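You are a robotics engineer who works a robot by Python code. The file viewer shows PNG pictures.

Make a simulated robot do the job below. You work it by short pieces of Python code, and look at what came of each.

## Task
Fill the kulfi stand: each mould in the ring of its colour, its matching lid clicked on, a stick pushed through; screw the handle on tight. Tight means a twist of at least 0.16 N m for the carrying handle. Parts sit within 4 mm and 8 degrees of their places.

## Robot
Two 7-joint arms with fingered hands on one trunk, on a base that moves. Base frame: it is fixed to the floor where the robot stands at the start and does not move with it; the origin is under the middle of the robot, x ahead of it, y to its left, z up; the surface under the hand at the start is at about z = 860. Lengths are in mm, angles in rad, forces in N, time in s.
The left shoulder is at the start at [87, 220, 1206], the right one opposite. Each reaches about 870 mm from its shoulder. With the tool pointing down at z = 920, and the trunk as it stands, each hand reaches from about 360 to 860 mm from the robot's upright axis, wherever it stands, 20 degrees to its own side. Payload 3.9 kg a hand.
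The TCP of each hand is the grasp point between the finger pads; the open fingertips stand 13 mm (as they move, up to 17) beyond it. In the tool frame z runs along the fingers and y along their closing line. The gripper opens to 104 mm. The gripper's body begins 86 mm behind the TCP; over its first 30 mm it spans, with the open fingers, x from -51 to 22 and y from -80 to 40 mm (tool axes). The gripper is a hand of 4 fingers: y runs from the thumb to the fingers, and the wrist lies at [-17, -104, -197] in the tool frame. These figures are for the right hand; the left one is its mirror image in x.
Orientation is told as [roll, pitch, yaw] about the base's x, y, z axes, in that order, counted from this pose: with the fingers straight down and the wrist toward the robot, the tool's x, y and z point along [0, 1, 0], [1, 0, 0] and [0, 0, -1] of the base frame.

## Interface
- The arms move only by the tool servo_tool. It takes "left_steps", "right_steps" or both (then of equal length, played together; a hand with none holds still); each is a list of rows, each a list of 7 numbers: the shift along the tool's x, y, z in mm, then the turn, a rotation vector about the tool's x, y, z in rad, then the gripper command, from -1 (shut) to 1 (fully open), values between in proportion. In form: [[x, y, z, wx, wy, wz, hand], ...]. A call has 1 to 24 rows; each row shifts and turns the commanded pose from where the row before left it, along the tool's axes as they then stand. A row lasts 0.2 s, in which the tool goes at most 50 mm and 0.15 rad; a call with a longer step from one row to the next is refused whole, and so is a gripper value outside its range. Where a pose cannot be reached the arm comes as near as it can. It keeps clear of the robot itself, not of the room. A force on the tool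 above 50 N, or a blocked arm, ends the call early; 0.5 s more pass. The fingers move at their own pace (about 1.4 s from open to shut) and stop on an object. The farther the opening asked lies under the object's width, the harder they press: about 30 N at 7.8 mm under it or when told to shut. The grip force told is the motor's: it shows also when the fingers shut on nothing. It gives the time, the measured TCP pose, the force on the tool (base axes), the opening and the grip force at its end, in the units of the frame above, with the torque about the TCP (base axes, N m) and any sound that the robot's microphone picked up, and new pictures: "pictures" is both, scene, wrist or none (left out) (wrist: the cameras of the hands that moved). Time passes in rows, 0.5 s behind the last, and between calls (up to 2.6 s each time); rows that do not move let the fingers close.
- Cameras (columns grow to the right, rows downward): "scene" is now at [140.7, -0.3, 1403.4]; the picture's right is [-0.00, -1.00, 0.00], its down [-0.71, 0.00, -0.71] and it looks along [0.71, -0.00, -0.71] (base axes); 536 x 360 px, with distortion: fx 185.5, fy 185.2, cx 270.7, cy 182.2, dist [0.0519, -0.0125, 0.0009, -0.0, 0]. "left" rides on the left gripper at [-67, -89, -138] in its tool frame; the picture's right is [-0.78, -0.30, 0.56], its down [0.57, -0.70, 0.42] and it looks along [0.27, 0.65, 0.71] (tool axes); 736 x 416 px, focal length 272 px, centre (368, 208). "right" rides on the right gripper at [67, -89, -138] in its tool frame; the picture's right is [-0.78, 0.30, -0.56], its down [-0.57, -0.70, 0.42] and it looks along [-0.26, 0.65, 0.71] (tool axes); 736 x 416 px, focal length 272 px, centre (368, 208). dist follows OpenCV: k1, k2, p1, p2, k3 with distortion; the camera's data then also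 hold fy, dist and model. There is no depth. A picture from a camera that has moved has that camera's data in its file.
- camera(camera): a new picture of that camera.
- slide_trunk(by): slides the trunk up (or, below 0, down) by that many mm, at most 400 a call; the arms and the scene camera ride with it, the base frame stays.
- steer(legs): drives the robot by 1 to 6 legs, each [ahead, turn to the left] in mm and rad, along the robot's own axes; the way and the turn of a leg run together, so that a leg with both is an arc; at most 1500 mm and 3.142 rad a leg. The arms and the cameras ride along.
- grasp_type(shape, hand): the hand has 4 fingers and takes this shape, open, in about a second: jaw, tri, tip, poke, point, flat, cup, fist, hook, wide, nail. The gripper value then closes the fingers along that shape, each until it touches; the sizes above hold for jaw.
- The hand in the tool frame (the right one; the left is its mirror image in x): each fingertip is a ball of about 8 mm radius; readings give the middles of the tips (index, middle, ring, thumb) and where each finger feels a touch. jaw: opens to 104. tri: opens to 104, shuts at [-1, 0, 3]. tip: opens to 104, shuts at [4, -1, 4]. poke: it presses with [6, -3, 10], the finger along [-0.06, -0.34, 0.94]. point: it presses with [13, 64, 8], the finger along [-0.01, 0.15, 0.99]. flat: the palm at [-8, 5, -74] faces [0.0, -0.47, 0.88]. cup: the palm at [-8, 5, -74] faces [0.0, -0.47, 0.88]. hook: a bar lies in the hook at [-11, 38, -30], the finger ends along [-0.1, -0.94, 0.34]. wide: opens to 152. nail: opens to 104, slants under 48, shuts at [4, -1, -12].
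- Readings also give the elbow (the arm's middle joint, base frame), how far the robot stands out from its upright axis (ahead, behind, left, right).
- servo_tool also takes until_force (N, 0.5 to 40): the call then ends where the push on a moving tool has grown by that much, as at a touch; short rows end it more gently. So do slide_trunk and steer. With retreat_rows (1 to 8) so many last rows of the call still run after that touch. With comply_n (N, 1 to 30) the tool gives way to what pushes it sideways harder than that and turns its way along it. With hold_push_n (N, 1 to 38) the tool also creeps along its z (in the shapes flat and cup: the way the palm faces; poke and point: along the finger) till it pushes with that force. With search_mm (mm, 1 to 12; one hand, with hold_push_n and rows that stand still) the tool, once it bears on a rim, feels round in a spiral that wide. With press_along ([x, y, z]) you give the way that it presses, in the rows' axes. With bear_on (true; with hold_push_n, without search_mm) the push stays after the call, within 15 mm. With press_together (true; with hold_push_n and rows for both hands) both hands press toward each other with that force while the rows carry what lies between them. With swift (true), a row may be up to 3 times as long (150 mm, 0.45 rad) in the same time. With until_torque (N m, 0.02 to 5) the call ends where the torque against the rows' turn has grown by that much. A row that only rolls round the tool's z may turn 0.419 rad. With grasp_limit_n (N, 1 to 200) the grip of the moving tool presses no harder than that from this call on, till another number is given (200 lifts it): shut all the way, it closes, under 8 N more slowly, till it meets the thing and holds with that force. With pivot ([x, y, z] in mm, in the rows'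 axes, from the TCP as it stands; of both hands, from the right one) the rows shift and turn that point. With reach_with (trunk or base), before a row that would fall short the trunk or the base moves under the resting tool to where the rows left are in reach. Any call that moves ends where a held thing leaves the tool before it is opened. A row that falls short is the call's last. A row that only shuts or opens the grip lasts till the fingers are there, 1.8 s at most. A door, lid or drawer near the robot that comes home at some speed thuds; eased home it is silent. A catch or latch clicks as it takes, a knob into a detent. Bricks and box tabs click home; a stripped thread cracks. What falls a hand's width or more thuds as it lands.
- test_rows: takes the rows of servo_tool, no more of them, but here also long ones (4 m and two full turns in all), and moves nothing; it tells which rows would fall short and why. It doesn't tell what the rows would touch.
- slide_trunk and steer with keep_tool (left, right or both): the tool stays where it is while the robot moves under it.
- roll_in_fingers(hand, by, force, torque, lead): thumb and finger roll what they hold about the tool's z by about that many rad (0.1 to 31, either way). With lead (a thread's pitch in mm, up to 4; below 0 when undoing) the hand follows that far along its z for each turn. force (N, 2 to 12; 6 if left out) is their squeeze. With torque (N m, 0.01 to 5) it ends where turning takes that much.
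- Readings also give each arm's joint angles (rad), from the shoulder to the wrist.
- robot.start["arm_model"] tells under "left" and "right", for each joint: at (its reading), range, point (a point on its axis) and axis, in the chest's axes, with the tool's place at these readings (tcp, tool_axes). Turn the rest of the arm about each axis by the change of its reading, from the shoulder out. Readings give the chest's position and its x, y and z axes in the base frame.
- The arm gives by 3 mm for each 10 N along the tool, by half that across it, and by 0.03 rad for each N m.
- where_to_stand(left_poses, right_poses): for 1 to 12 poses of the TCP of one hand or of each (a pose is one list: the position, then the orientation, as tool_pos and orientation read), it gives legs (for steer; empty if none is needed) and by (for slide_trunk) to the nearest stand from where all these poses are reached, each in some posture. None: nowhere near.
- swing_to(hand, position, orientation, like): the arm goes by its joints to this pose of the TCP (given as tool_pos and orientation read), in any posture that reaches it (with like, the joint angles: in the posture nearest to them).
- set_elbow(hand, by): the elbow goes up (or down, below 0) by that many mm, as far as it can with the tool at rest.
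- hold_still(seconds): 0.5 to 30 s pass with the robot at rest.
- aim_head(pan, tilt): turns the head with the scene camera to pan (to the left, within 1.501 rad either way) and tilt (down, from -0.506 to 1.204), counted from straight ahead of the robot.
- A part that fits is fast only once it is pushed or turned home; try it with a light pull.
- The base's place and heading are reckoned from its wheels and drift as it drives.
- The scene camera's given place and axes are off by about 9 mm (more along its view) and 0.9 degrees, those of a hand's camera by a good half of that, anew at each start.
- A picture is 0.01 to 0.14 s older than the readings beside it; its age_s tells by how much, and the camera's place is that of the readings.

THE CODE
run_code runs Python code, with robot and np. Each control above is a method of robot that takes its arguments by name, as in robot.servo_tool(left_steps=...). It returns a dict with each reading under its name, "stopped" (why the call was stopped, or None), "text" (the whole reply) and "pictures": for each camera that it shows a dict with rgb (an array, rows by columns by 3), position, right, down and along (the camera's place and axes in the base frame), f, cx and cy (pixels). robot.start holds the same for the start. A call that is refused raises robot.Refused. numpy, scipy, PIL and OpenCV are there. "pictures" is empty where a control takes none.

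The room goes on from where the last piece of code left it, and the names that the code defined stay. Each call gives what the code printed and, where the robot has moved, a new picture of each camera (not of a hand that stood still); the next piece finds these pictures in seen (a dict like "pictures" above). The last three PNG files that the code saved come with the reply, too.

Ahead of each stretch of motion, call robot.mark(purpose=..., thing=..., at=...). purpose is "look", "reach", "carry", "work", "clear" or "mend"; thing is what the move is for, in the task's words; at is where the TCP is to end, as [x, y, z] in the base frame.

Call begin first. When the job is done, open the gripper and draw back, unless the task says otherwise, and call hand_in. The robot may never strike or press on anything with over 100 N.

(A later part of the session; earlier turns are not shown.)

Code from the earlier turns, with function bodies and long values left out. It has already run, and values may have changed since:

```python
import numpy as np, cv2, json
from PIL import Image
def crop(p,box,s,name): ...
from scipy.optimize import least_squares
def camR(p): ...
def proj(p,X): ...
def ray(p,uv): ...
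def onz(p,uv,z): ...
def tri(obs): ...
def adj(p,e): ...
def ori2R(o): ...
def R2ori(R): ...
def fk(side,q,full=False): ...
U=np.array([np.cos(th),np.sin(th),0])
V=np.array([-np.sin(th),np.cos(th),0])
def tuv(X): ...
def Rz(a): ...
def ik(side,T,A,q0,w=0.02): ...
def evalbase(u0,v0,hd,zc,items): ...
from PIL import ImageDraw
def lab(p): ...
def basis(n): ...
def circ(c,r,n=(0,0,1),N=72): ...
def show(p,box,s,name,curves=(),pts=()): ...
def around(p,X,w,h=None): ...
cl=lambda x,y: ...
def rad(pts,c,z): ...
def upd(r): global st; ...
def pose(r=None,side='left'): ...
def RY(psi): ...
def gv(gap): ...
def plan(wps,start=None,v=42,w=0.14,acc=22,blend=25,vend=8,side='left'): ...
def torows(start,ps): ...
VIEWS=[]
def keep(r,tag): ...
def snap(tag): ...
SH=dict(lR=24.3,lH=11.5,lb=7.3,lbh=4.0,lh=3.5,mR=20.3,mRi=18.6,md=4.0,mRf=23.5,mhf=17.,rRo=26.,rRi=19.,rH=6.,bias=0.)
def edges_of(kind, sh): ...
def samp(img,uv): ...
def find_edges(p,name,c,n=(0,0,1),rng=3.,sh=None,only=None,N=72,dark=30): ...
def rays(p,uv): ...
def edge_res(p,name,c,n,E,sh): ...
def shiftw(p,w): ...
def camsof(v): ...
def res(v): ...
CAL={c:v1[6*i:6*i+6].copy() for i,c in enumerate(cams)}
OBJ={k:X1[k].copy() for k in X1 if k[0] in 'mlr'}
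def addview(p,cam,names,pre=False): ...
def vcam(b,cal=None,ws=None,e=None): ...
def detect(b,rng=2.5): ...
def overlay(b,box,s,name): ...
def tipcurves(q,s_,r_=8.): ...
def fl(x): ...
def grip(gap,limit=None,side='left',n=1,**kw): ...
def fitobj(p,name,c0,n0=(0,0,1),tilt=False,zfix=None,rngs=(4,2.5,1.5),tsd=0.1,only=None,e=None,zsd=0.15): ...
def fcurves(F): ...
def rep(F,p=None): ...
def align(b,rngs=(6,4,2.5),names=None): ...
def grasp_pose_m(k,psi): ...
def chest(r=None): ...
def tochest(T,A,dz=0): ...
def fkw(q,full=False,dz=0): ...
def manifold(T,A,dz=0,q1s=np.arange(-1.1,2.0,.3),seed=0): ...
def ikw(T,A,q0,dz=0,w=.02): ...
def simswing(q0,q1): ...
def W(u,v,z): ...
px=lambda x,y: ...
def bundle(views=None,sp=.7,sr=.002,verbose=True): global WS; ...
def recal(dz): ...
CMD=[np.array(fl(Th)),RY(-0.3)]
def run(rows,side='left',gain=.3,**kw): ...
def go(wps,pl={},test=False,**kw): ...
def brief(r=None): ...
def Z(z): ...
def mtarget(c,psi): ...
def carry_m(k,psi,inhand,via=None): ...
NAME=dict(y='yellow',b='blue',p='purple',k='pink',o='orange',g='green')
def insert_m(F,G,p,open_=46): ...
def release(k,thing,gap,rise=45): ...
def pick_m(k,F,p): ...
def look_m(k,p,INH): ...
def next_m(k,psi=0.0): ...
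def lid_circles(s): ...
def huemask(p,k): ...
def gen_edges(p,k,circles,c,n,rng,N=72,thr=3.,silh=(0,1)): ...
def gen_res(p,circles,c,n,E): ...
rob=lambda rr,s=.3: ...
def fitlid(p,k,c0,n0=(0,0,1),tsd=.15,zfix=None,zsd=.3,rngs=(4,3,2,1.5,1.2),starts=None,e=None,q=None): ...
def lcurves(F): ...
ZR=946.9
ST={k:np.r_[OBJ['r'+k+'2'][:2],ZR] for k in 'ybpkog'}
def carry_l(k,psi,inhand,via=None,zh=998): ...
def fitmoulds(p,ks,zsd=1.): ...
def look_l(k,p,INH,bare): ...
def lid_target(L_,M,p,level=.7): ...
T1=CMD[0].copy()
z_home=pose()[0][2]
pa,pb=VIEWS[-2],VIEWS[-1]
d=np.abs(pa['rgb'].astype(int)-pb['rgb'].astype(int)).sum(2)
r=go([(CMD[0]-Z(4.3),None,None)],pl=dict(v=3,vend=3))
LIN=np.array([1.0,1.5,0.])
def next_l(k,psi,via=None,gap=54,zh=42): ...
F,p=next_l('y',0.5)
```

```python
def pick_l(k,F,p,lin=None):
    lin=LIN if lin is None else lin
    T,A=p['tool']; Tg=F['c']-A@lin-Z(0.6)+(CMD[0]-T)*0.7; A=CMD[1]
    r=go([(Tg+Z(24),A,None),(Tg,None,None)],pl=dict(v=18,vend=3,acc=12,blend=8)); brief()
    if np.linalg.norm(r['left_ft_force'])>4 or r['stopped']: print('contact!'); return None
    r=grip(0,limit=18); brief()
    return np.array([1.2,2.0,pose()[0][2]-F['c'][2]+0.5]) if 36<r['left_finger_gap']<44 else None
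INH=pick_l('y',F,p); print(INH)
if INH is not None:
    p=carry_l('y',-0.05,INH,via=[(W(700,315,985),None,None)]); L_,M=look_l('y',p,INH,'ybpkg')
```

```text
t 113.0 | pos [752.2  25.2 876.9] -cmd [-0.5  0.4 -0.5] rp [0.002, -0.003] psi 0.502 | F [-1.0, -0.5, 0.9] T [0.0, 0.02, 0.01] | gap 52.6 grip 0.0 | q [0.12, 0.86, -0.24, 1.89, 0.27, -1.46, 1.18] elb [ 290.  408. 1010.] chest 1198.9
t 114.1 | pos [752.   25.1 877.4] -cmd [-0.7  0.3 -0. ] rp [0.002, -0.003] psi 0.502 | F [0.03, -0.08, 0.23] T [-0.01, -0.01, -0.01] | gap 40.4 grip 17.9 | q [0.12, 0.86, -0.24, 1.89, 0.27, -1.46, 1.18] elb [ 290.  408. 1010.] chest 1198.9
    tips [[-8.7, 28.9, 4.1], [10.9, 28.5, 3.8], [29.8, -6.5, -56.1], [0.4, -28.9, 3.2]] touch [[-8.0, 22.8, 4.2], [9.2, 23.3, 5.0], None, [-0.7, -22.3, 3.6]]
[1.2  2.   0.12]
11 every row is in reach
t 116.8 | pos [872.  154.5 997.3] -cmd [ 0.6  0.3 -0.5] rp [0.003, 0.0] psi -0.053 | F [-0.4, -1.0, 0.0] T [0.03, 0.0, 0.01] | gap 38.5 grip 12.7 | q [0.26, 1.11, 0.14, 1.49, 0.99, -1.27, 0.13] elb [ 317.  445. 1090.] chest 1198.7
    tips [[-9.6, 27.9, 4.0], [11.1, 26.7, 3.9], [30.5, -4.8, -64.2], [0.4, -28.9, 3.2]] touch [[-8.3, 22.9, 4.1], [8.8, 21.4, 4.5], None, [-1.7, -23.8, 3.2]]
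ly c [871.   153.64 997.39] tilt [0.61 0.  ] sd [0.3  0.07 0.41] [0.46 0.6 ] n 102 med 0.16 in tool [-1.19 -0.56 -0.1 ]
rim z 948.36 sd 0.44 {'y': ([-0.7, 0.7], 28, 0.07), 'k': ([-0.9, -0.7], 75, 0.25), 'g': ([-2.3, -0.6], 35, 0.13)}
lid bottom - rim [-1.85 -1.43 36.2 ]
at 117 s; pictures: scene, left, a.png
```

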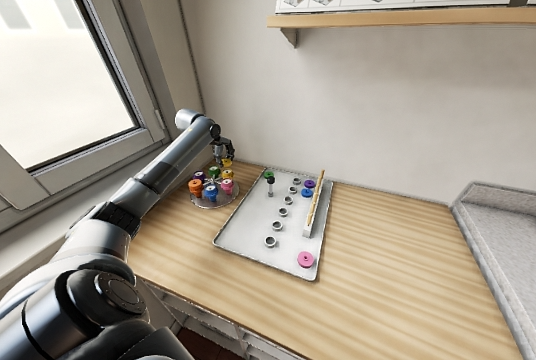

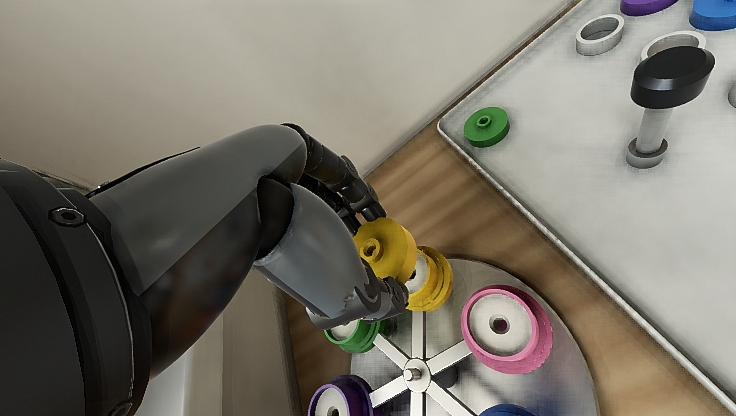

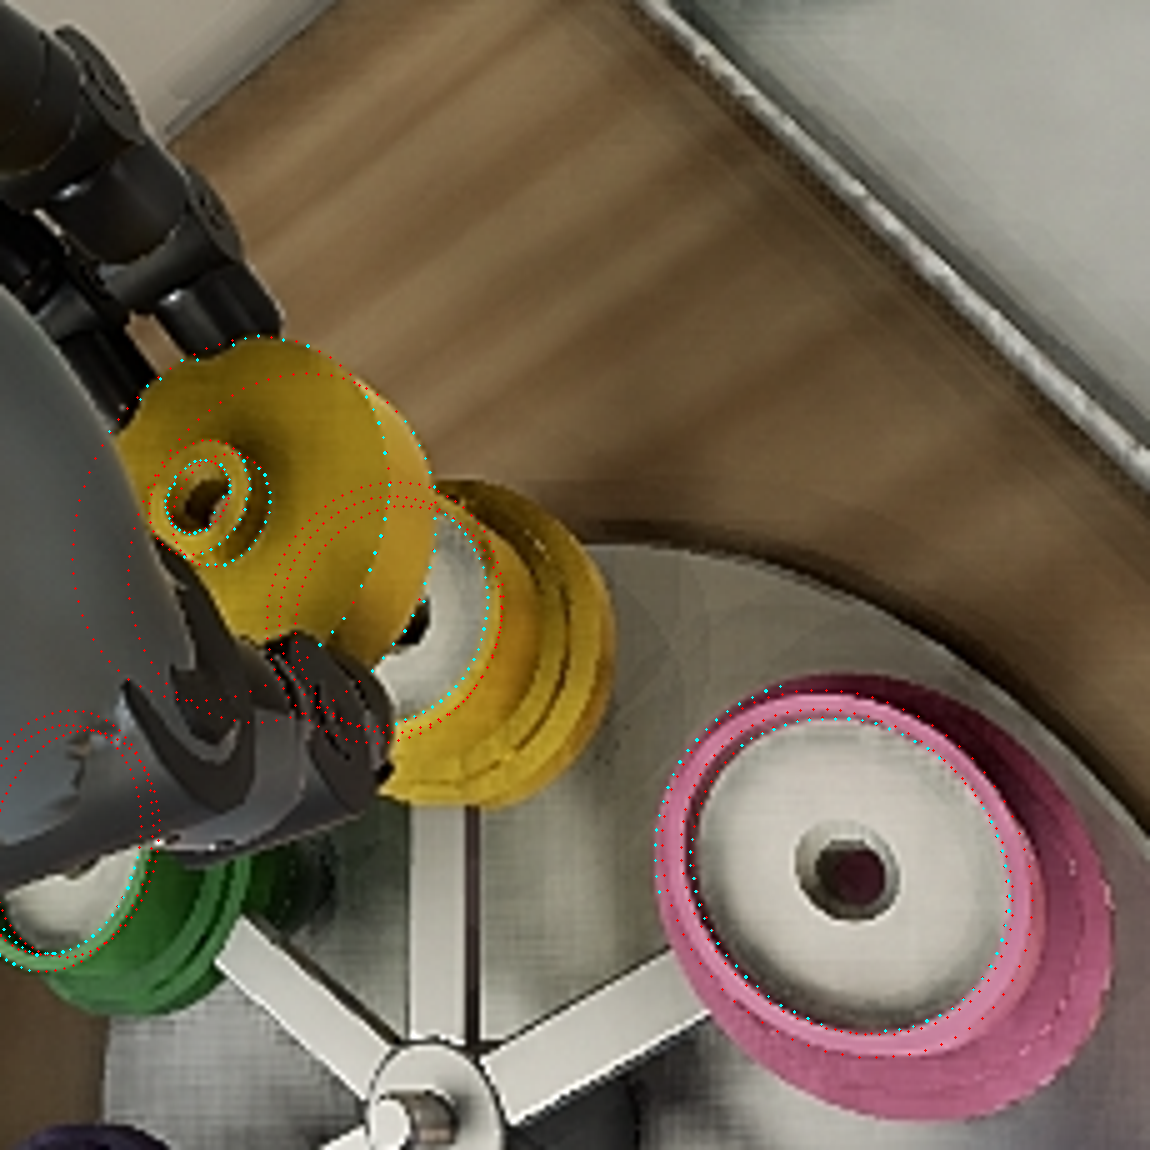

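```python
def radial_at(q,E,c,z):
    d=rays(q,E[:,1:3]); t=(z-q['position'][2])/d[:,2]; return np.linalg.norm((q['position']+d*t[:,None]-c)[:,:2],axis=1)
def fitmoulds(p,ks,zsd=.8,rings='ybpkog'):
    lab(p); q=adj(p,CAL['left']); C={k:ST[k].copy() for k in 'ybpkog'}; x=np.r_[ZR,0,0,0,np.zeros(12)]; K='ybpkog'; c0=np.mean([ST[k] for k in K],0)
    def ringc(x,k): return np.r_[(c0+Rz(x[3])@(ST[k]-c0))[:2]+x[1:3],x[0]-SH['mhf']]
    def mc(x,k): i=K.index(k); return ringc(x,k)+np.r_[x[4+2*i:6+2*i],SH['mhf']]
    for rng in (4,2.5,1.5,1.5):
        Es={};Er={}
        for k in ks:
            E=find_edges(q,'m'+k,mc(x,k),rng=rng,only=[0,1,2],dark=18)
            if len(E): E=E[(E[:,0]!=0)|(radial_at(q,E,mc(x,k),x[0]-20)>29)]
            if len(E)>=12: Es[k]=E
        for k in rings:
            E=find_edges(q,'r'+k,ringc(x,k),rng=rng,only=[0,1],dark=18)
            if len(E): E=E[(radial_at(q,E,mc(x,k),x[0])>27)&(radial_at(q,E,mc(x,k),x[0]-10)>26)]
            if len(E)>=8: Er[k]=E
        sc=.3 if rng<2 else .8
        def f(x): return np.concatenate([rob(edge_res(q,'m'+k,mc(x,k),(0,0,1),E,SH),sc) for k,E in Es.items()]+[rob(edge_res(q,'r'+k,ringc(x,k),(0,0,1),E,SH),sc) for k,E in Er.items()]+[[(x[0]-ZR)/zsd,x[3]/.02],x[4:]/.5])
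        s=least_squares(f,x,x_scale=[1,1,1,.01]+[1]*12); x=s.x
    sd=np.sqrt(np.diag(np.linalg.pinv(s.jac.T@s.jac)))
    print('rim z %.2f sd %.2f'%(x[0],sd[0]),'stand',x[1:3],round(x[3]*57.3,2),{k:(x[4+2*K.index(k):6+2*K.index(k)].round(1).tolist(),len(E),round(float(np.median(np.abs(edge_res(q,'m'+k,mc(x,k),(0,0,1),E,SH)))),2)) for k,E in Es.items()},{k:(len(E),round(float(np.median(np.abs(edge_res(q,'r'+k,ringc(x,k),(0,0,1),E,SH)))),2)) for k,E in Er.items()})
    return {k:mc(x,k) for k in K},{**Es,**{'r'+k:E for k,E in Er.items()}},q
pv=[v_ for v_ in VIEWS if v_['tag']=='lid o over'][0]
look_l('o',pv,np.array([1.2,2.2,-1.2]),'ybpkog')
L_,M=look_l('y',p,INH,'ybpkg')
```

```text
lo c [785.87 265.3  998.07] tilt [1.55 0.03] sd [0.31 0.08 0.42] [0.48 0.65] n 102 med 0.14 in tool [ 1.67  1.75 -0.07]
rim z 945.64 sd 0.24 stand [0.15 0.13] 0.12 {'y': ([0.6, 0.8], 99, 0.18), 'b': ([0.7, 0.4], 80, 0.12), 'k': ([-0.6, -0.1], 97, 0.11), 'o': ([-0.4, 0.6], 31, 0.1)} {'y': (14, 0.12), 'b': (26, 0.17), 'k': (24, 0.09), 'o': (32, 0.24)}
lid bottom - rim [-0.55  0.36 39.6 ]
ly c [871.   153.64 997.39] tilt [0.61 0.  ] sd [0.3  0.07 0.41] [0.46 0.6 ] n 102 med 0.16 in tool [-1.19 -0.56 -0.1 ]
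rim z 946.70 sd 0.33 stand [-0.14 -0.12] 0.06 {'y': ([0.2, 0.8], 28, 0.08), 'k': ([-0.7, -0.6], 54, 0.17), 'g': ([-1.1, 0.3], 33, 0.15)} {'y': (20, 0.22), 'k': (14, 0.14), 'g': (8, 0.23)}
lid bottom - rim [-2.67 -1.49 37.86]
at 117 s; pictures: a.png
```

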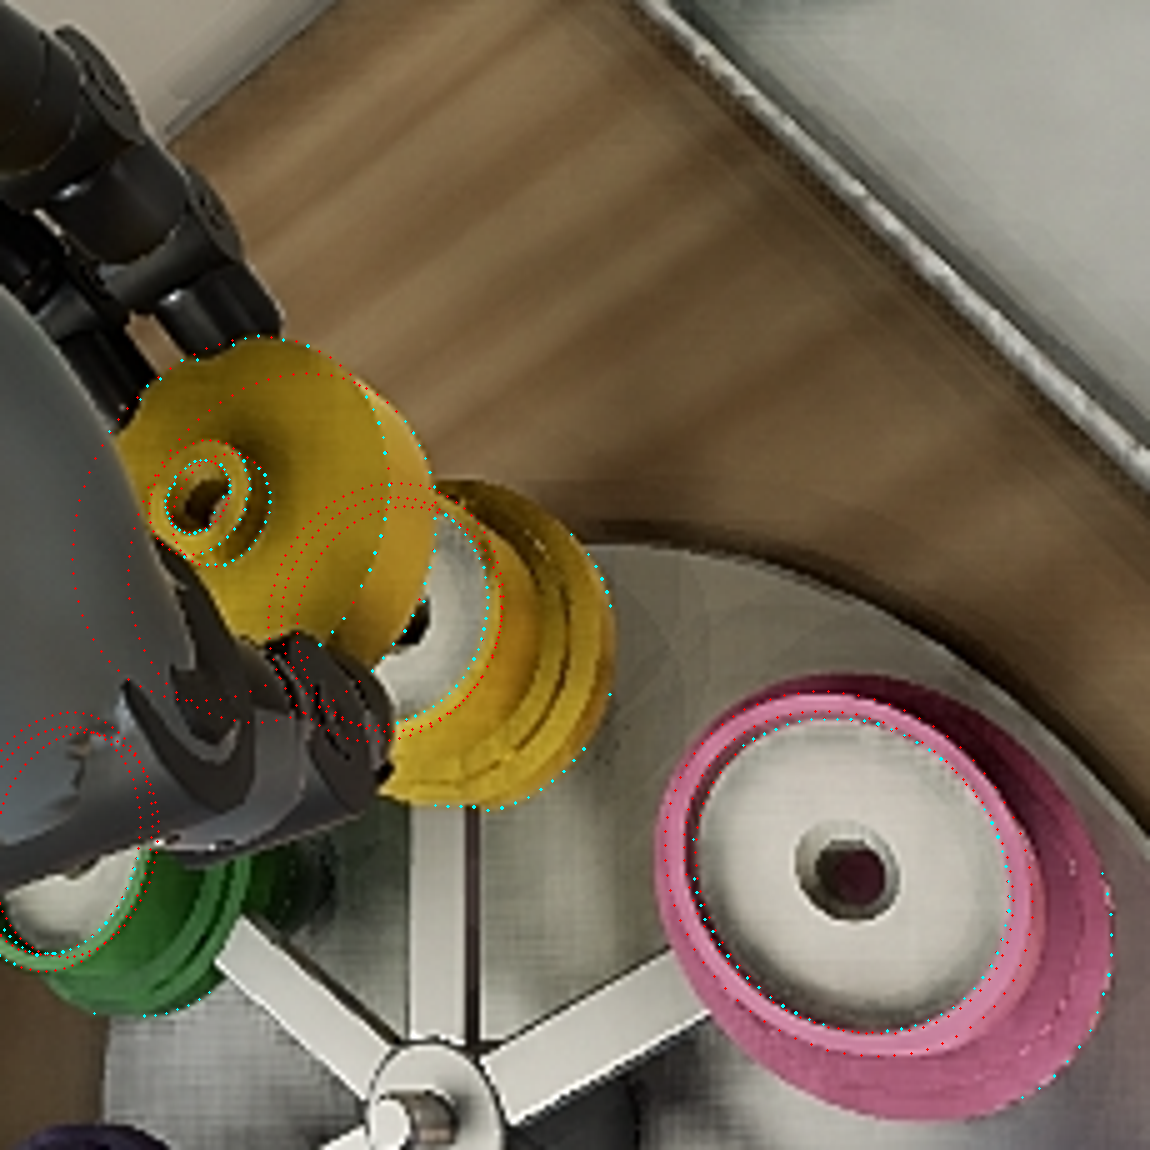

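```python
def press_l(k,L_,M,p):
    Tt,A=lid_target(L_,M,p)
    r=go([(Tt+Z(25),A,None),(Tt+Z(2),None,None)],pl=dict(v=16,acc=10,vend=3,blend=5)); brief()
    if np.linalg.norm(r['left_ft_force'])>4: return False
    robot.mark(purpose="work",thing=NAME[k]+" lid, click it on",at=fl(Tt-Z(10)))
    r=go([(Tt-Z(17),A,None)],pl=dict(v=3,vend=3),until_force=8,pictures='wrist'); brief(); pp=keep(r,'lid '+k+' home')
    d=Tt[2]-pose()[0][2]; print('depth',d)
    show(pp,(330,190,460,330),6,'c.png')
    return 'snap' in str(r.get('heard')) and d>8.5
ok=press_l('y',L_,M,p); print(ok)
if ok:
    release('y','yellow lid',50)
    for psi in (0,-0.3,-0.6,0.3):
        A=RY(psi); Tg=OBJ['lk']-A@LIN; print(psi); go([(CMD[0]+Z(48),None,None),(W(620,170,1000),A,gv(54)),(Tg+Z(80),A,None),(Tg,A,None)],test=True)
```

```text
t 118.2 | pos [873.4 155.  961.7] -cmd [-0.5 -0.5 -0.1] rp [0.005, -0.005] psi -0.051 | F [0.1, 0.0, -0.2] T [0.0, 0.01, 0.02] | gap 38.4 grip 12.3 | q [0.23, 1.07, 0.12, 1.47, 0.96, -1.2, 0.11] elb [ 319.  442. 1076.] chest 1198.7
    tips [[-9.6, 27.9, 4.0], [11.1, 26.7, 3.9], [30.5, -4.8, -64.2], [0.4, -28.9, 3.2]] touch [[-7.4, 22.7, 4.0], [8.8, 21.9, 3.5], None, [-0.9, -23.4, 3.1]]
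t 120.1 | pos [873.3 155.1 947.7] -cmd [-0.8 -0.7  4.9] rp [0.007, -0.013] psi -0.052 | F [0.1, 0.5, 6.4] T [-0.01, 0.03, -0.01] | gap 39.0 grip 18.0 | q [0.22, 1.05, 0.11, 1.46, 0.94, -1.17, 0.1] elb [ 315.  443. 1072.] chest 1198.8
    tips [[-9.6, 27.9, 4.0], [11.6, 27.3, 3.2], [30.5, -4.8, -64.2], [-0.6, -28.1, 2.8]] touch [[-8.1, 22.4, 4.6], [8.3, 21.3, 2.6], None, [-1.8, -22.1, 3.4]]
    heard : snap
depth 12.094076695854483
True
t 122.5 | pos [874.4 155.7 948.1] -cmd [ 0.3 -0.1  5.3] rp [0.007, -0.013] psi -0.052 | F [-0.14, -0.25, 0.36] T [0.01, 0.01, 0.02] | gap 50.4 grip 0.1 | q [0.22, 1.05, 0.12, 1.46, 0.94, -1.17, 0.11] elb [ 312.  440. 1067.] chest 1199.0
0
17 every row is in reach
-0.3
17 every row is in reach
-0.6
17 every row is in reach
0.3
17 every row is in reach
at 123 s; pictures: scene, left, c.png
```

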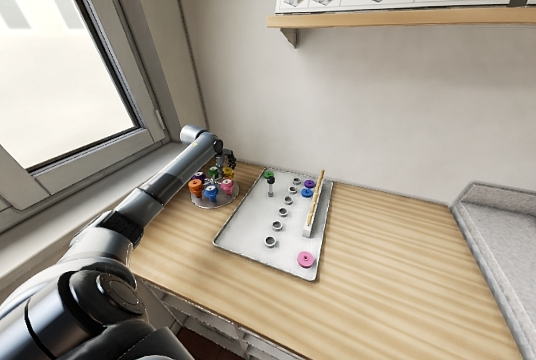

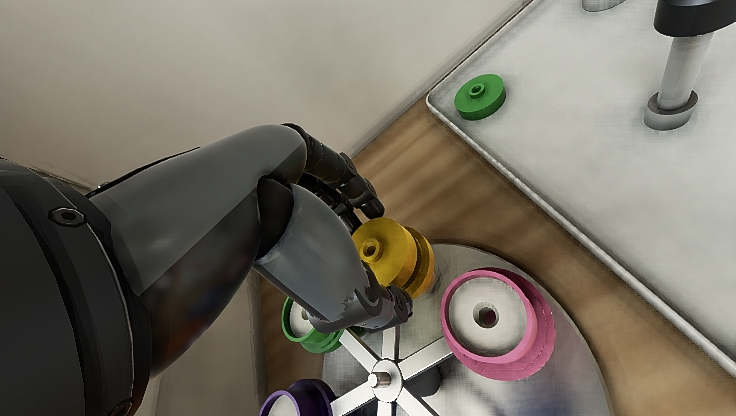

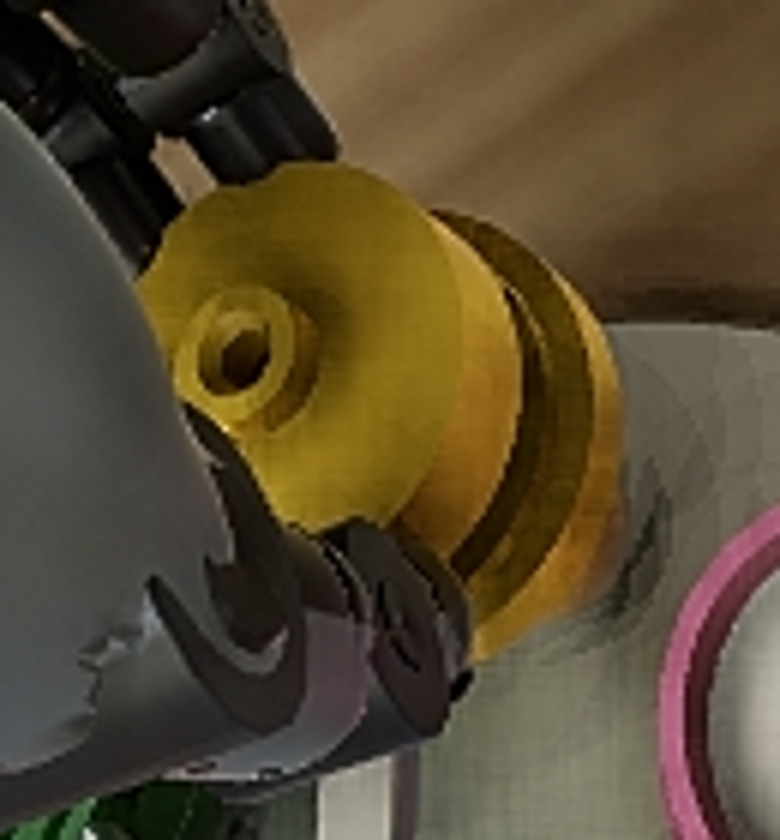

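```python
LIN=np.array([0.6,1.0,0.])
F,p=next_l('k',0.0,via=[(W(640,270,1000),None,None)])
if F is not None and np.linalg.norm((F['c']-OBJ['lk'])[:2])<4:
    INH=pick_l('k',F,p); print(INH)
    if INH is not None:
        INH[:2]=[0.3,0.8]
        p=carry_l('k',-0.12,INH,via=[(W(540,110,975),None,None)]); L_,M=look_l('k',p,INH,'bpkg')
```

```text
17 every row is in reach
t 126.2 | pos [ 507.4 -144.6  921.2] -cmd [-0.1 -0.2  0.9] rp [-0.002, 0.005] psi -0.001 | F [0.1, 0.2, 0.1] T [-0.02, 0.02, -0.01] | gap 53.7 grip 0.0 | q [0.31, 0.8, -0.8, 2.42, 0.16, -1.76, 1.32] elb [ 324.  377. 1003.] chest 1199.5
lk c [ 509.51 -142.63  877.8 ] tilt [-0. -0.] sd [0.23 0.08 0.41] [0.06 0.06] n 126 med 0.15 in tool [ 2.68  1.49 43.39]
[ 508.65 -144.11  877.94]
t 127.6 | pos [ 507.6 -143.1  876.5] -cmd [-0.6 -0.3 -0.1] rp [-0.002, 0.005] psi -0.001 | F [0.7, 0.7, 0.5] T [0.01, 0.01, 0.03] | gap 53.7 grip 0.1 | q [0.25, 0.82, -0.87, 2.35, 0.08, -1.64, 1.36] elb [ 311.  384. 1000.] chest 1198.9
t 128.7 | pos [ 507.6 -143.1  876.6] -cmd [-0.6 -0.3  0. ] rp [-0.002, 0.005] psi -0.001 | F [0.13, -0.15, -0.19] T [0.0, -0.01, 0.0] | gap 40.6 grip 17.3 | q [0.25, 0.82, -0.87, 2.35, 0.08, -1.64, 1.36] elb [ 311.  384. 1000.] chest 1198.9
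    tips [[-8.6, 27.9, 4.1], [11.3, 26.5, 3.8], [30.2, -7.1, -56.1], [-0.3, -29.0, 2.7]] touch [[-7.7, 22.9, 4.0], [9.6, 22.4, 3.6], None, [-0.8, -23.1, 2.8]]
[ 1.2  2.  -0.7]
15 every row is in reach
t 132.1 | pos [802.1 143.9 998.3] -cmd [-0.8 -0.1  0.2] rp [-0.002, -0.001] psi -0.117 | F [-0.6, 0.5, 0.9] T [0.01, -0.01, 0.06] | gap 38.0 grip 17.9 | q [0.08, 0.95, 0.36, 1.8, 0.91, -1.43, 0.12] elb [ 281.  439. 1044.] chest 1198.9
    tips [[-9.8, 26.9, 4.4], [11.3, 26.5, 3.8], [30.4, -4.7, -63.6], [-0.3, -29.0, 2.7]] touch [[-8.6, 22.3, 3.5], [9.4, 22.4, 3.7], None, [-0.7, -23.7, 3.2]]
lk c [804.06 142.96 998.37] tilt [0.25 0.12] sd [0.3  0.07 0.41] [0.41 0.63] n 102 med 0.16 in tool [ 0.07  2.17 -0.07]
rim z 946.52 sd 0.31 stand [ 1.66 -1.93] -0.21 {'b': ([0.4, -0.1], 65, 0.15), 'p': ([1.0, -0.4], 55, 0.16), 'k': ([-0.7, -0.3], 33, 0.09), 'g': ([-0.5, 0.7], 24, 0.2)} {'b': (9, 0.14), 'k': (17, 0.14)}
lid bottom - rim [-0.8   1.08 39.02]
at 132 s; pictures: scene, left, b.png, a.png
```

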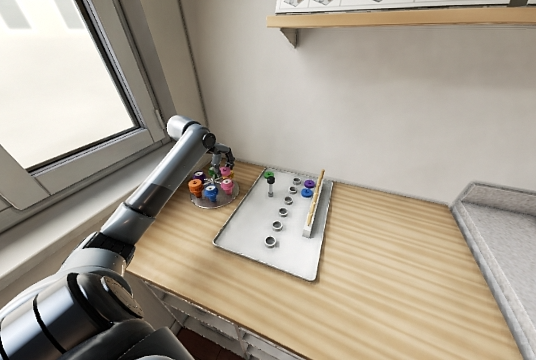

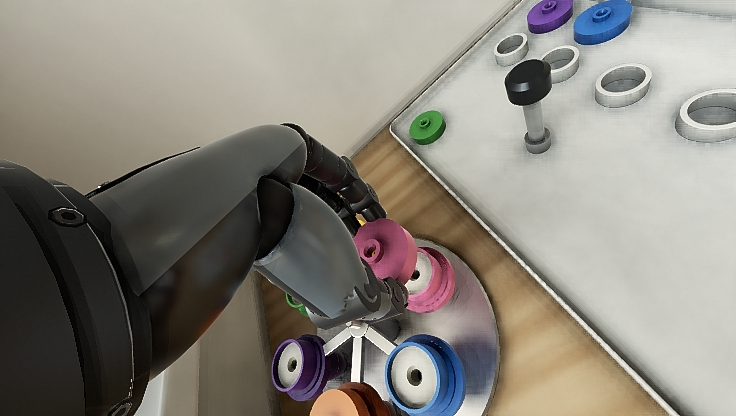

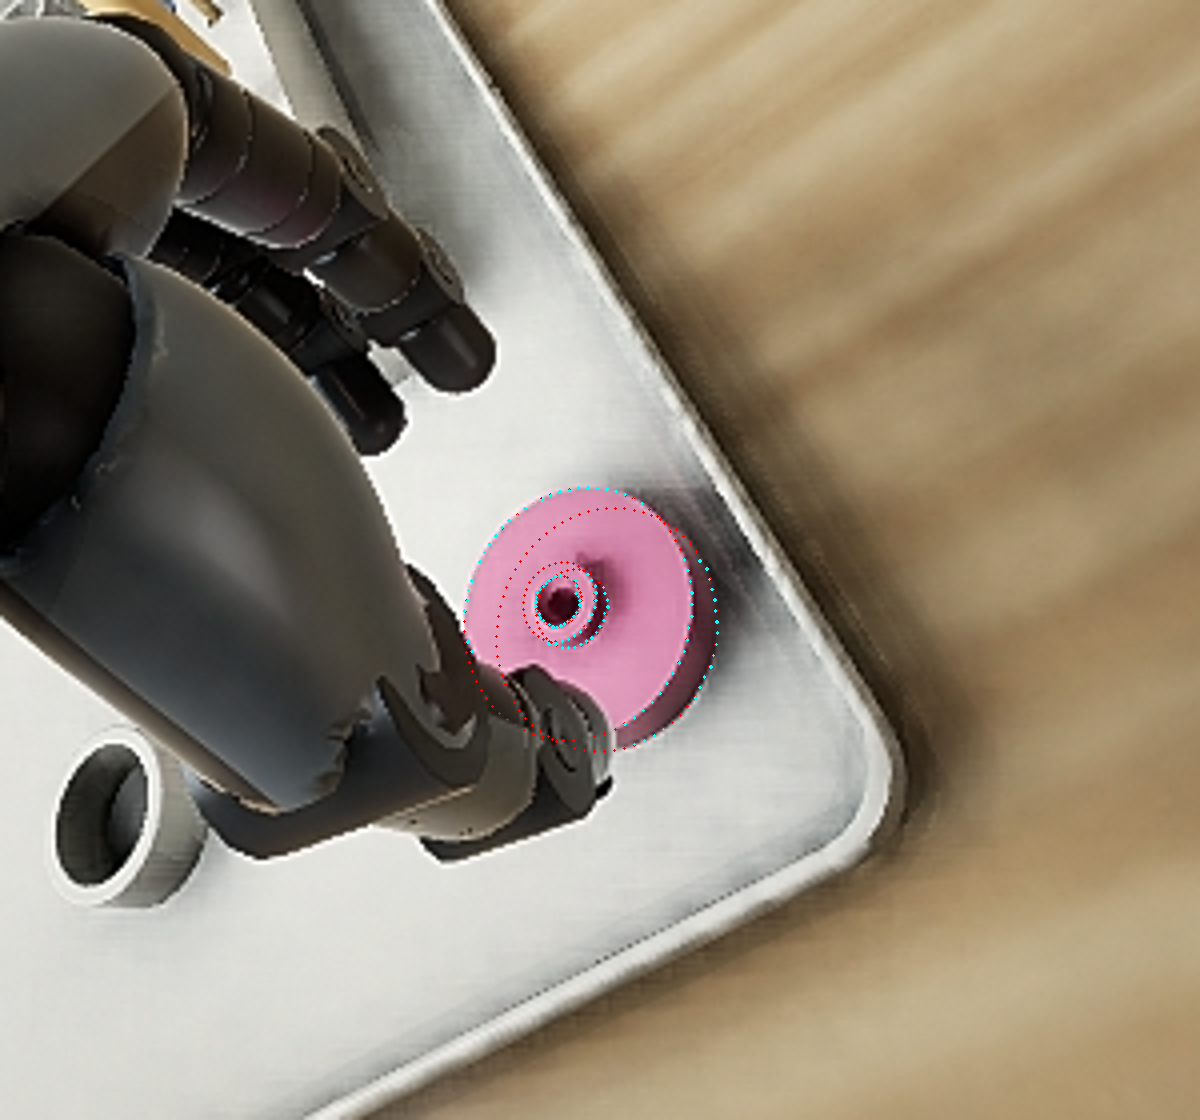

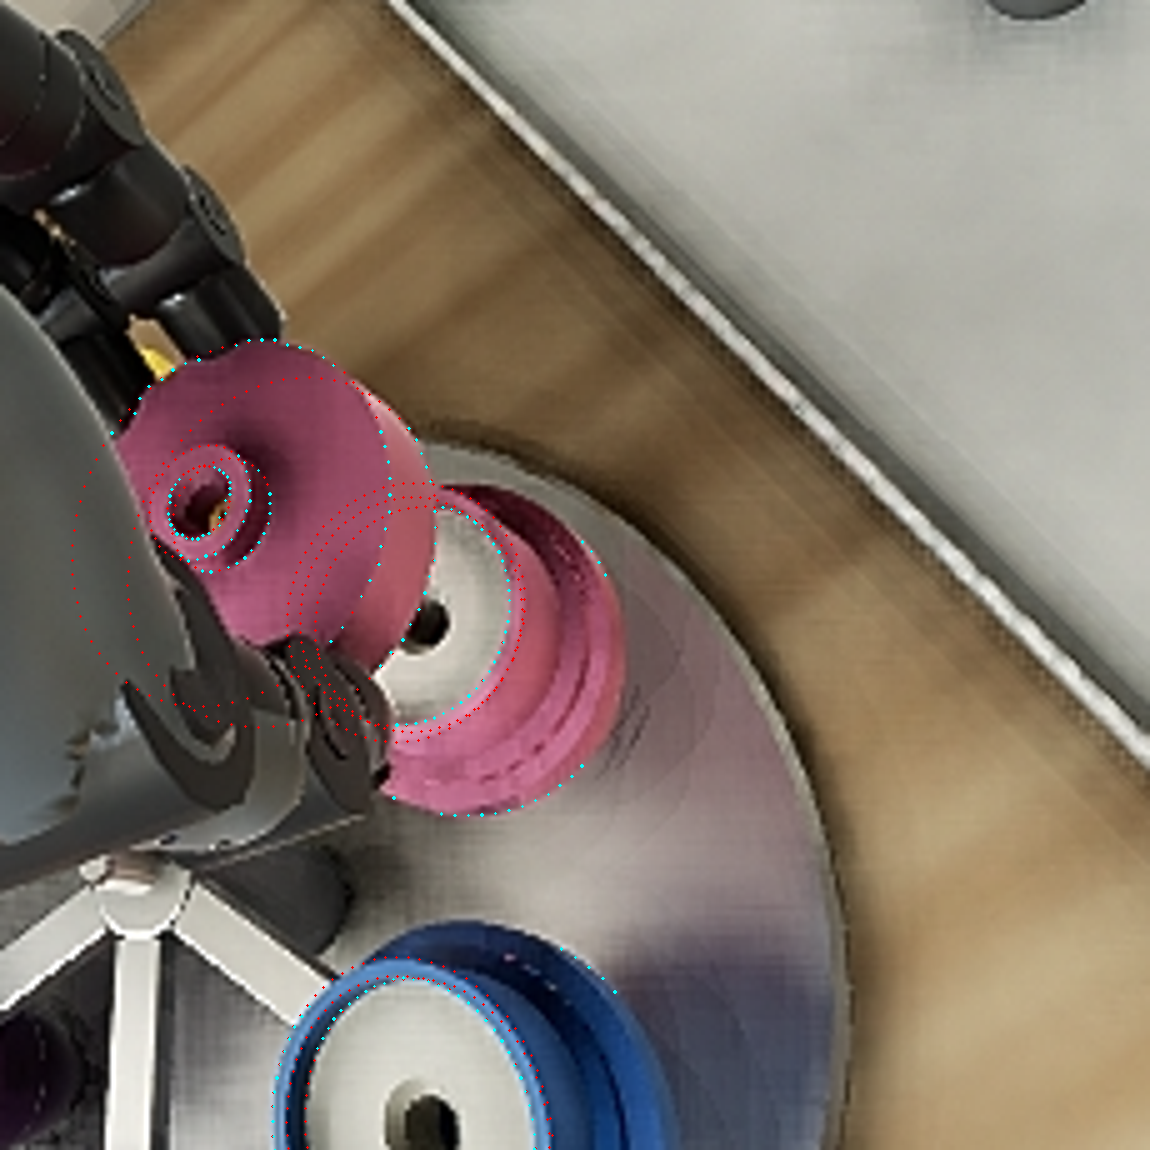

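```python
ok=press_l('k',L_,M,p); print(ok)
if ok: release('k','pink lid',49)
tags={v_['tag']:i for i,v_ in enumerate(VIEWS)}
def ortho(p,z,ur,vr,s=6):
    q=adj(p,CAL['left']); us=np.arange(ur[1],ur[0],-1/s); vs=np.arange(vr[1],vr[0],-1/s)
    X=us[:,None,None]*U+vs[None,:,None]*V+Z(z); uv=proj(q,X.reshape(-1,3)).reshape(len(us),len(vs),2).astype(np.float32)
    im=Image.fromarray(cv2.remap(p['rgb'],uv[...,0],uv[...,1],cv2.INTER_CUBIC)); d=ImageDraw.Draw(im)
    for u in range(int(ur[0]//20+1)*20,ur[1],20): d.line([0,(ur[1]-u)*s,im.width,(ur[1]-u)*s],fill=(255,0,0)); d.text((2,(ur[1]-u)*s),str(u),fill=(255,0,0))
    for v_ in range(int(vr[0]//20+1)*20,vr[1],20): d.line([(vr[1]-v_)*s,0,(vr[1]-v_)*s,im.height],fill=(255,0,0)); d.text(((vr[1]-v_)*s+2,2),str(v_),fill=(255,0,0))
    return im
def hcat(ims,name):
    im=Image.new('RGB',(sum(i.width+6 for i in ims),max(i.height for i in ims))); x=0
    for i in ims: im.paste(i,(x,0)); x+=i.width+6
    im.save(name)
print({k:tuv(OBJ[k]) for k in ['lg','lp','lb']})
hcat([ortho(VIEWS[tags['over g']],877,(790,980),(0,190),4),ortho(VIEWS[tags['over g']],912,(790,980),(0,190),4)],'a.png')
hcat([ortho(VIEWS[tags['over g']],877,(830,980),(250,380),4),ortho(VIEWS[tags['lid y over']],877,(830,980),(250,380),4),ortho(VIEWS[tags['over o']],912,(830,980),(0,130),4)],'b.png')
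```

```text
t 133.4 | pos [802.  141.6 960.1] -cmd [-1.  -0.9 -0.7] rp [-0.002, -0.001] psi -0.117 | F [0.6, 0.1, -1.3] T [0.0, -0.01, 0.02] | gap 38.0 grip 18.6 | q [0.04, 0.9, 0.33, 1.78, 0.87, -1.35, 0.1] elb [ 270.  435. 1026.] chest 1198.9
    tips [[-9.8, 26.9, 4.4], [11.3, 26.5, 3.8], [30.4, -4.7, -63.6], [-0.3, -29.0, 2.7]] touch [[-8.3, 22.4, 4.1], [9.0, 22.4, 4.5], None, [0.4, -22.8, 3.0]]
t 135.6 | pos [803.  142.5 949.4] -cmd [-0.3 -0.2  0.8] rp [0.003, -0.006] psi -0.117 | F [-0.4, 1.8, 2.7] T [-0.02, 0.05, 0.01] | gap 37.7 grip 18.1 | q [0.03, 0.89, 0.32, 1.77, 0.85, -1.32, 0.09] elb [ 269.  435. 1023.] chest 1199.0
    tips [[-9.8, 26.9, 4.4], [11.3, 26.5, 3.8], [30.4, -4.7, -63.6], [-0.3, -29.0, 2.7]] touch [[-8.7, 21.9, 4.0], [9.6, 21.8, 4.2], None, [-0.3, -22.8, 3.1]]
    STOP stopped in row 7 (left hand): the force on the tool changed by as much as was asked; the commanded pose now li
    heard : snap
depth 9.723462055619962
True
t 137.1 | pos [802.5 143.6 947.3] -cmd [-0.8  0.9 -1.3] rp [0.001, -0.006] psi -0.117 | F [-0.02, 0.04, 1.07] T [-0.01, -0.01, -0.01] | gap 49.0 grip 0.1 | q [0.02, 0.89, 0.32, 1.78, 0.85, -1.32, 0.09] elb [ 265.  433. 1023.] chest 1198.8
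{'lg': array([891.54, 309.87, 877.77]), 'lp': array([896.57, 110.01, 877.7 ]), 'lb': array([830.54, 108.37, 877.86])}
at 137 s; pictures: scene, left, c.png, a.png, b.png
```

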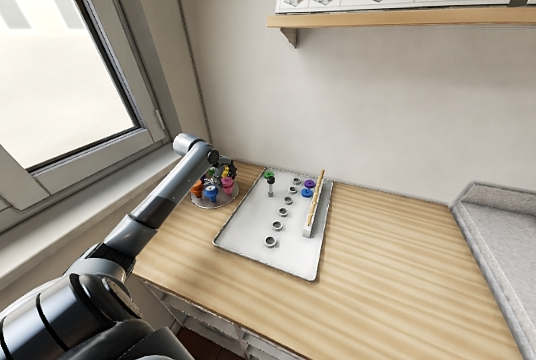

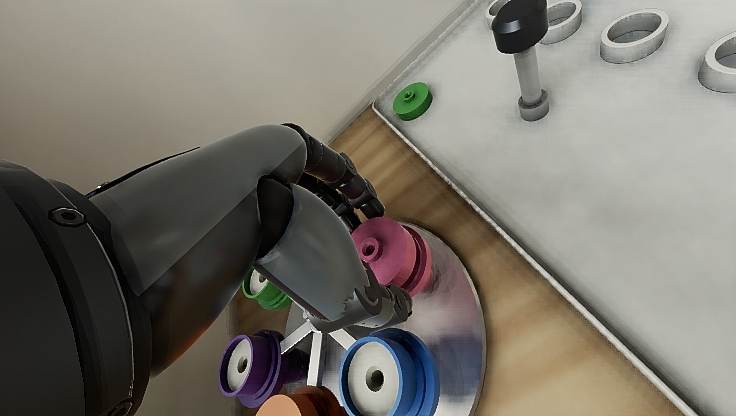

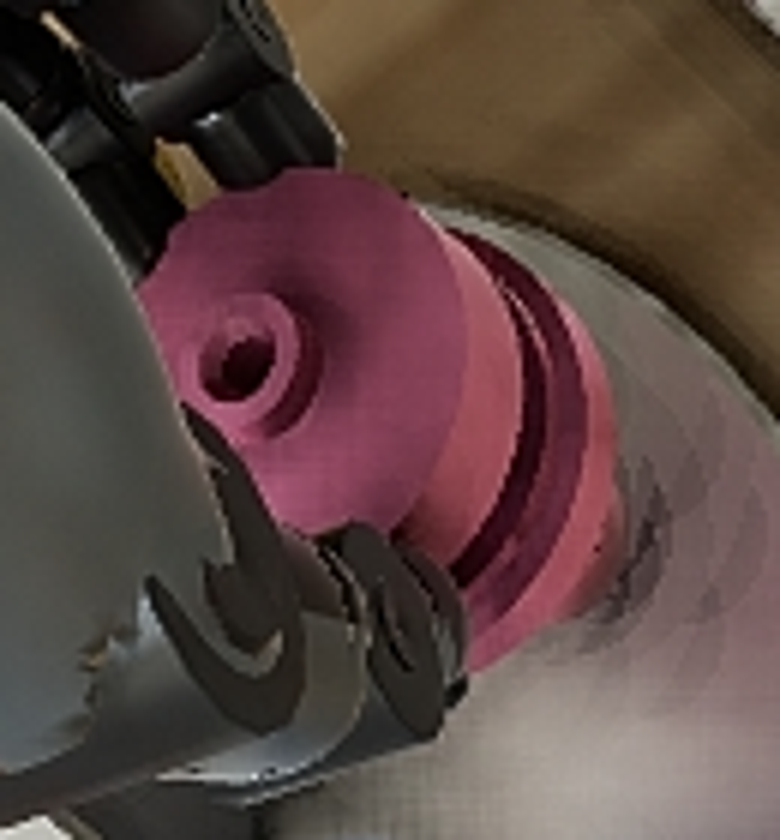

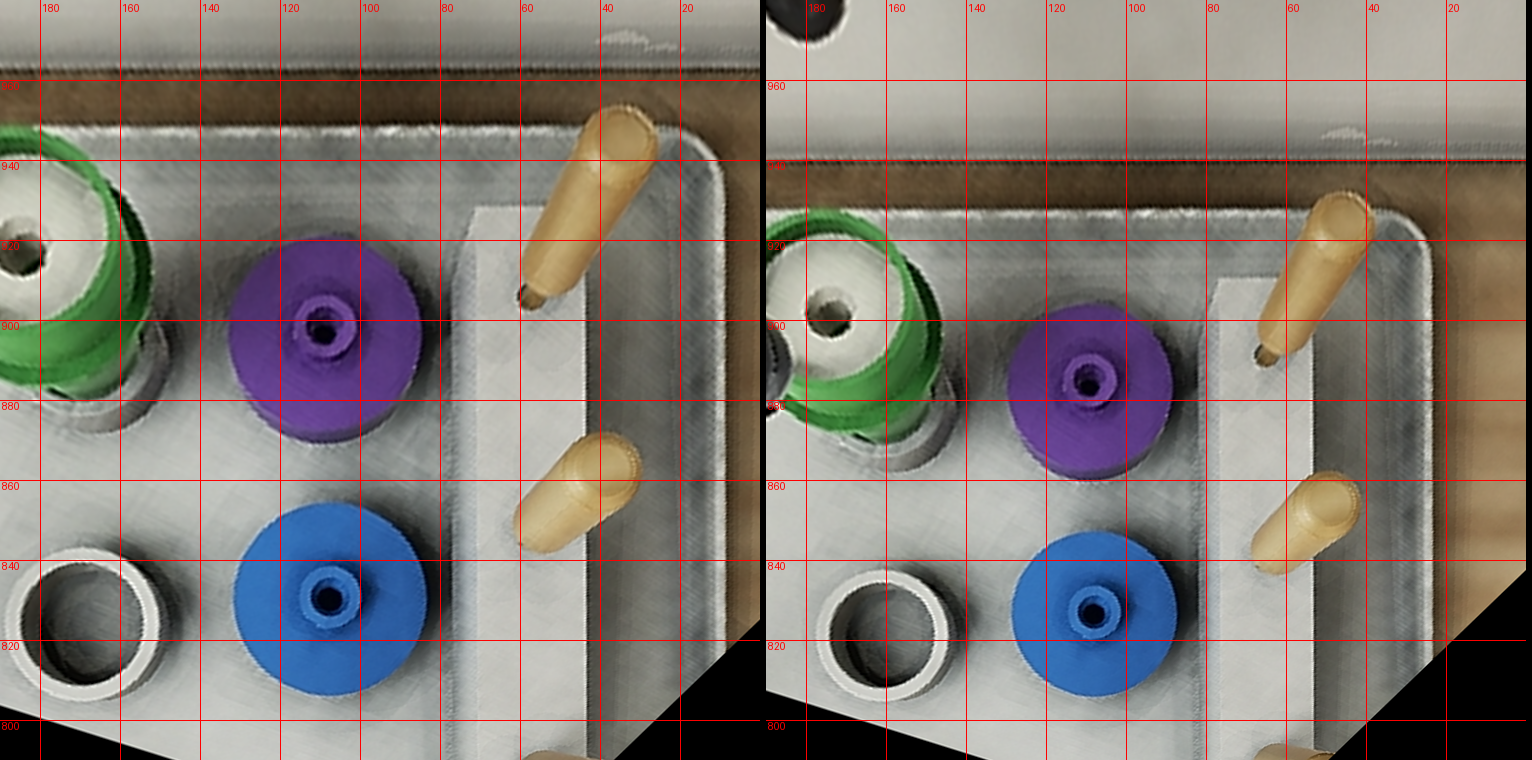

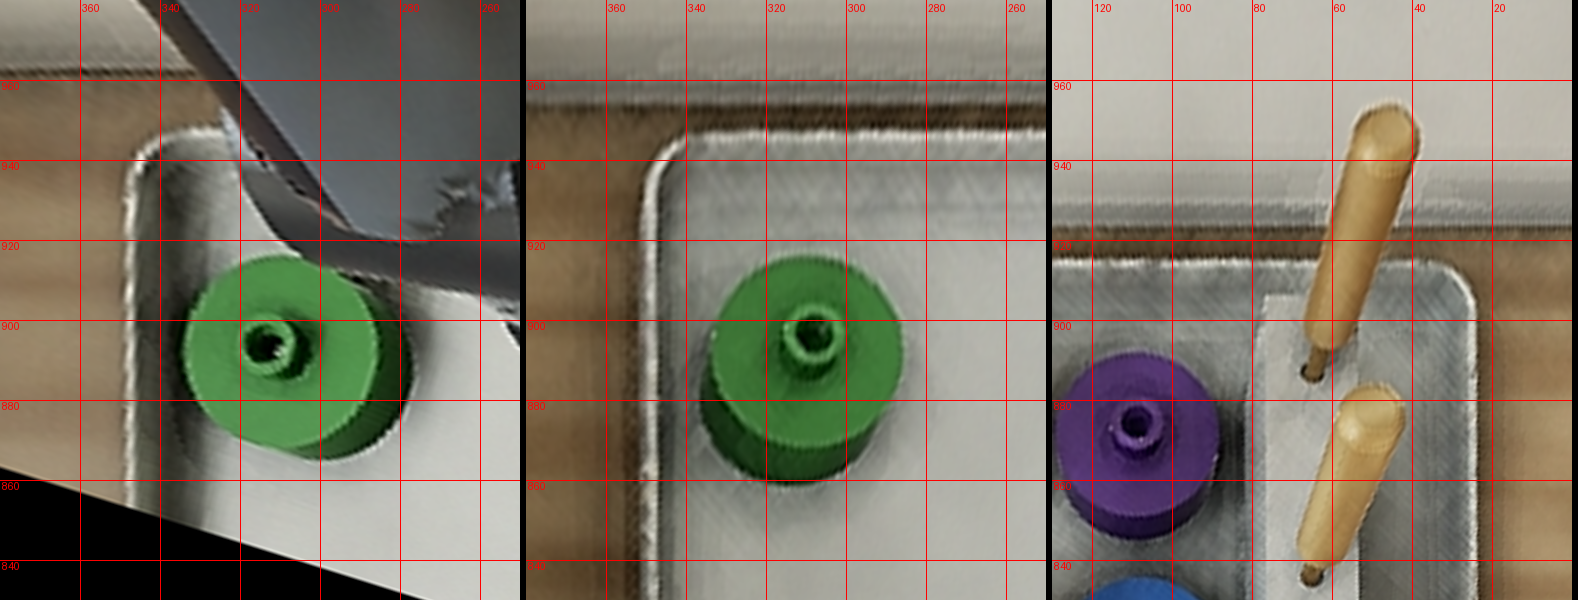

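```python
F,p=next_l('g',0.0,gap=53)
if F is not None and np.linalg.norm((F['c']-OBJ['lg'])[:2])<4:
    INH=pick_l('g',F,p); print(INH)
    if INH is not None:
        INH[:2]=[0.3,1.0]
        p=carry_l('g',0.1,INH,via=[(W(875,335,985),None,None)]); L_,M=look_l('g',p,INH,'bpg')
```

```text
11 every row is in reach
t 139.8 | pos [942.5 -26.6 918.2] -cmd [ 0.1  0.4 -1.1] rp [0.0, -0.001] psi -0.004 | F [0.1, -0.3, -1.1] T [-0.05, -0.01, 0.01] | gap 51.7 grip 0.1 | q [0.82, 0.72, -0.25, 0.89, 0.64, -1.06, 0.22] elb [ 435.  311. 1084.] chest 1198.8
lg c [944.22 -27.   877.31] tilt [0. 0.] sd [0.2  0.07 0.36] [0.06 0.06] n 131 med 0.11 in tool [ 0.24  1.71 40.89]
[943.47 -26.92 877.77]
t 140.9 | pos [943.2 -27.7 876.5] -cmd [ 0.1 -0.2 -0.7] rp [0.0, -0.001] psi -0.004 | F [0.9, 0.4, 0.6] T [0.02, -0.04, 0.04] | gap 51.7 grip 0.0 | q [0.81, 0.68, -0.27, 0.79, 0.64, -0.96, 0.2] elb [ 435.  301. 1076.] chest 1198.8
    tips [[-10.5, 34.6, 2.8], [10.8, 34.3, 3.5], [29.7, -7.4, -53.9], [0.3, -34.6, 3.1]] touch [None, [10.0, 33.2, 12.9], None, None]
t 142.0 | pos [942.8 -27.9 876.5] -cmd [-0.3 -0.4 -0.7] rp [0.0, -0.001] psi -0.004 | F [0.19, 0.42, 0.92] T [0.01, -0.03, -0.01] | gap 39.6 grip 17.8 | q [0.81, 0.68, -0.27, 0.8, 0.63, -0.96, 0.2] elb [ 438.  301. 1076.] chest 1198.8
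    tips [[-9.2, 28.1, 3.6], [10.8, 26.4, 3.7], [30.4, -7.0, -55.4], [-0.4, -30.1, 2.6]] touch [[-9.1, 23.0, 5.0], [9.6, 21.2, 4.1], None, [0.7, -24.4, 2.9]]
[ 1.2   2.   -0.31]
12 every row is in reach
t 144.8 | pos [898.  221.7 998.5] -cmd [-0.1  1.3  0.4] rp [0.0, 0.0] psi 0.102 | F [-0.9, 1.0, -0.4] T [0.02, 0.01, 0.02] | gap 37.4 grip 17.8 | q [0.32, 1.06, 0.24, 1.31, 0.88, -1.3, 0.08] elb [ 331.  439. 1084.] chest 1198.9
    tips [[-8.8, 26.2, 3.7], [10.8, 26.4, 3.7], [29.9, -3.5, -63.8], [-0.5, -28.6, 2.9]] touch [[-10.2, 22.6, 4.7], [8.8, 20.9, 4.1], None, [-0.3, -23.3, 3.0]]
lg c [897.75 220.31 998.54] tilt [ 0.28 -1.11] sd [0.29 0.08 0.42] [0.43 0.59] n 103 med 0.14 in tool [-1.41  0.12 -0.04]
rim z 946.45 sd 0.71 stand [0.69 0.36] -0.96 {'p': ([0.7, -0.6], 31, 0.06), 'g': ([-1.0, 0.8], 25, 0.08)} {'g': (8, 0.07)}
lid bottom - rim [-1.44  0.72 39.26]
at 145 s; pictures: scene, left, b.png, a.png
```

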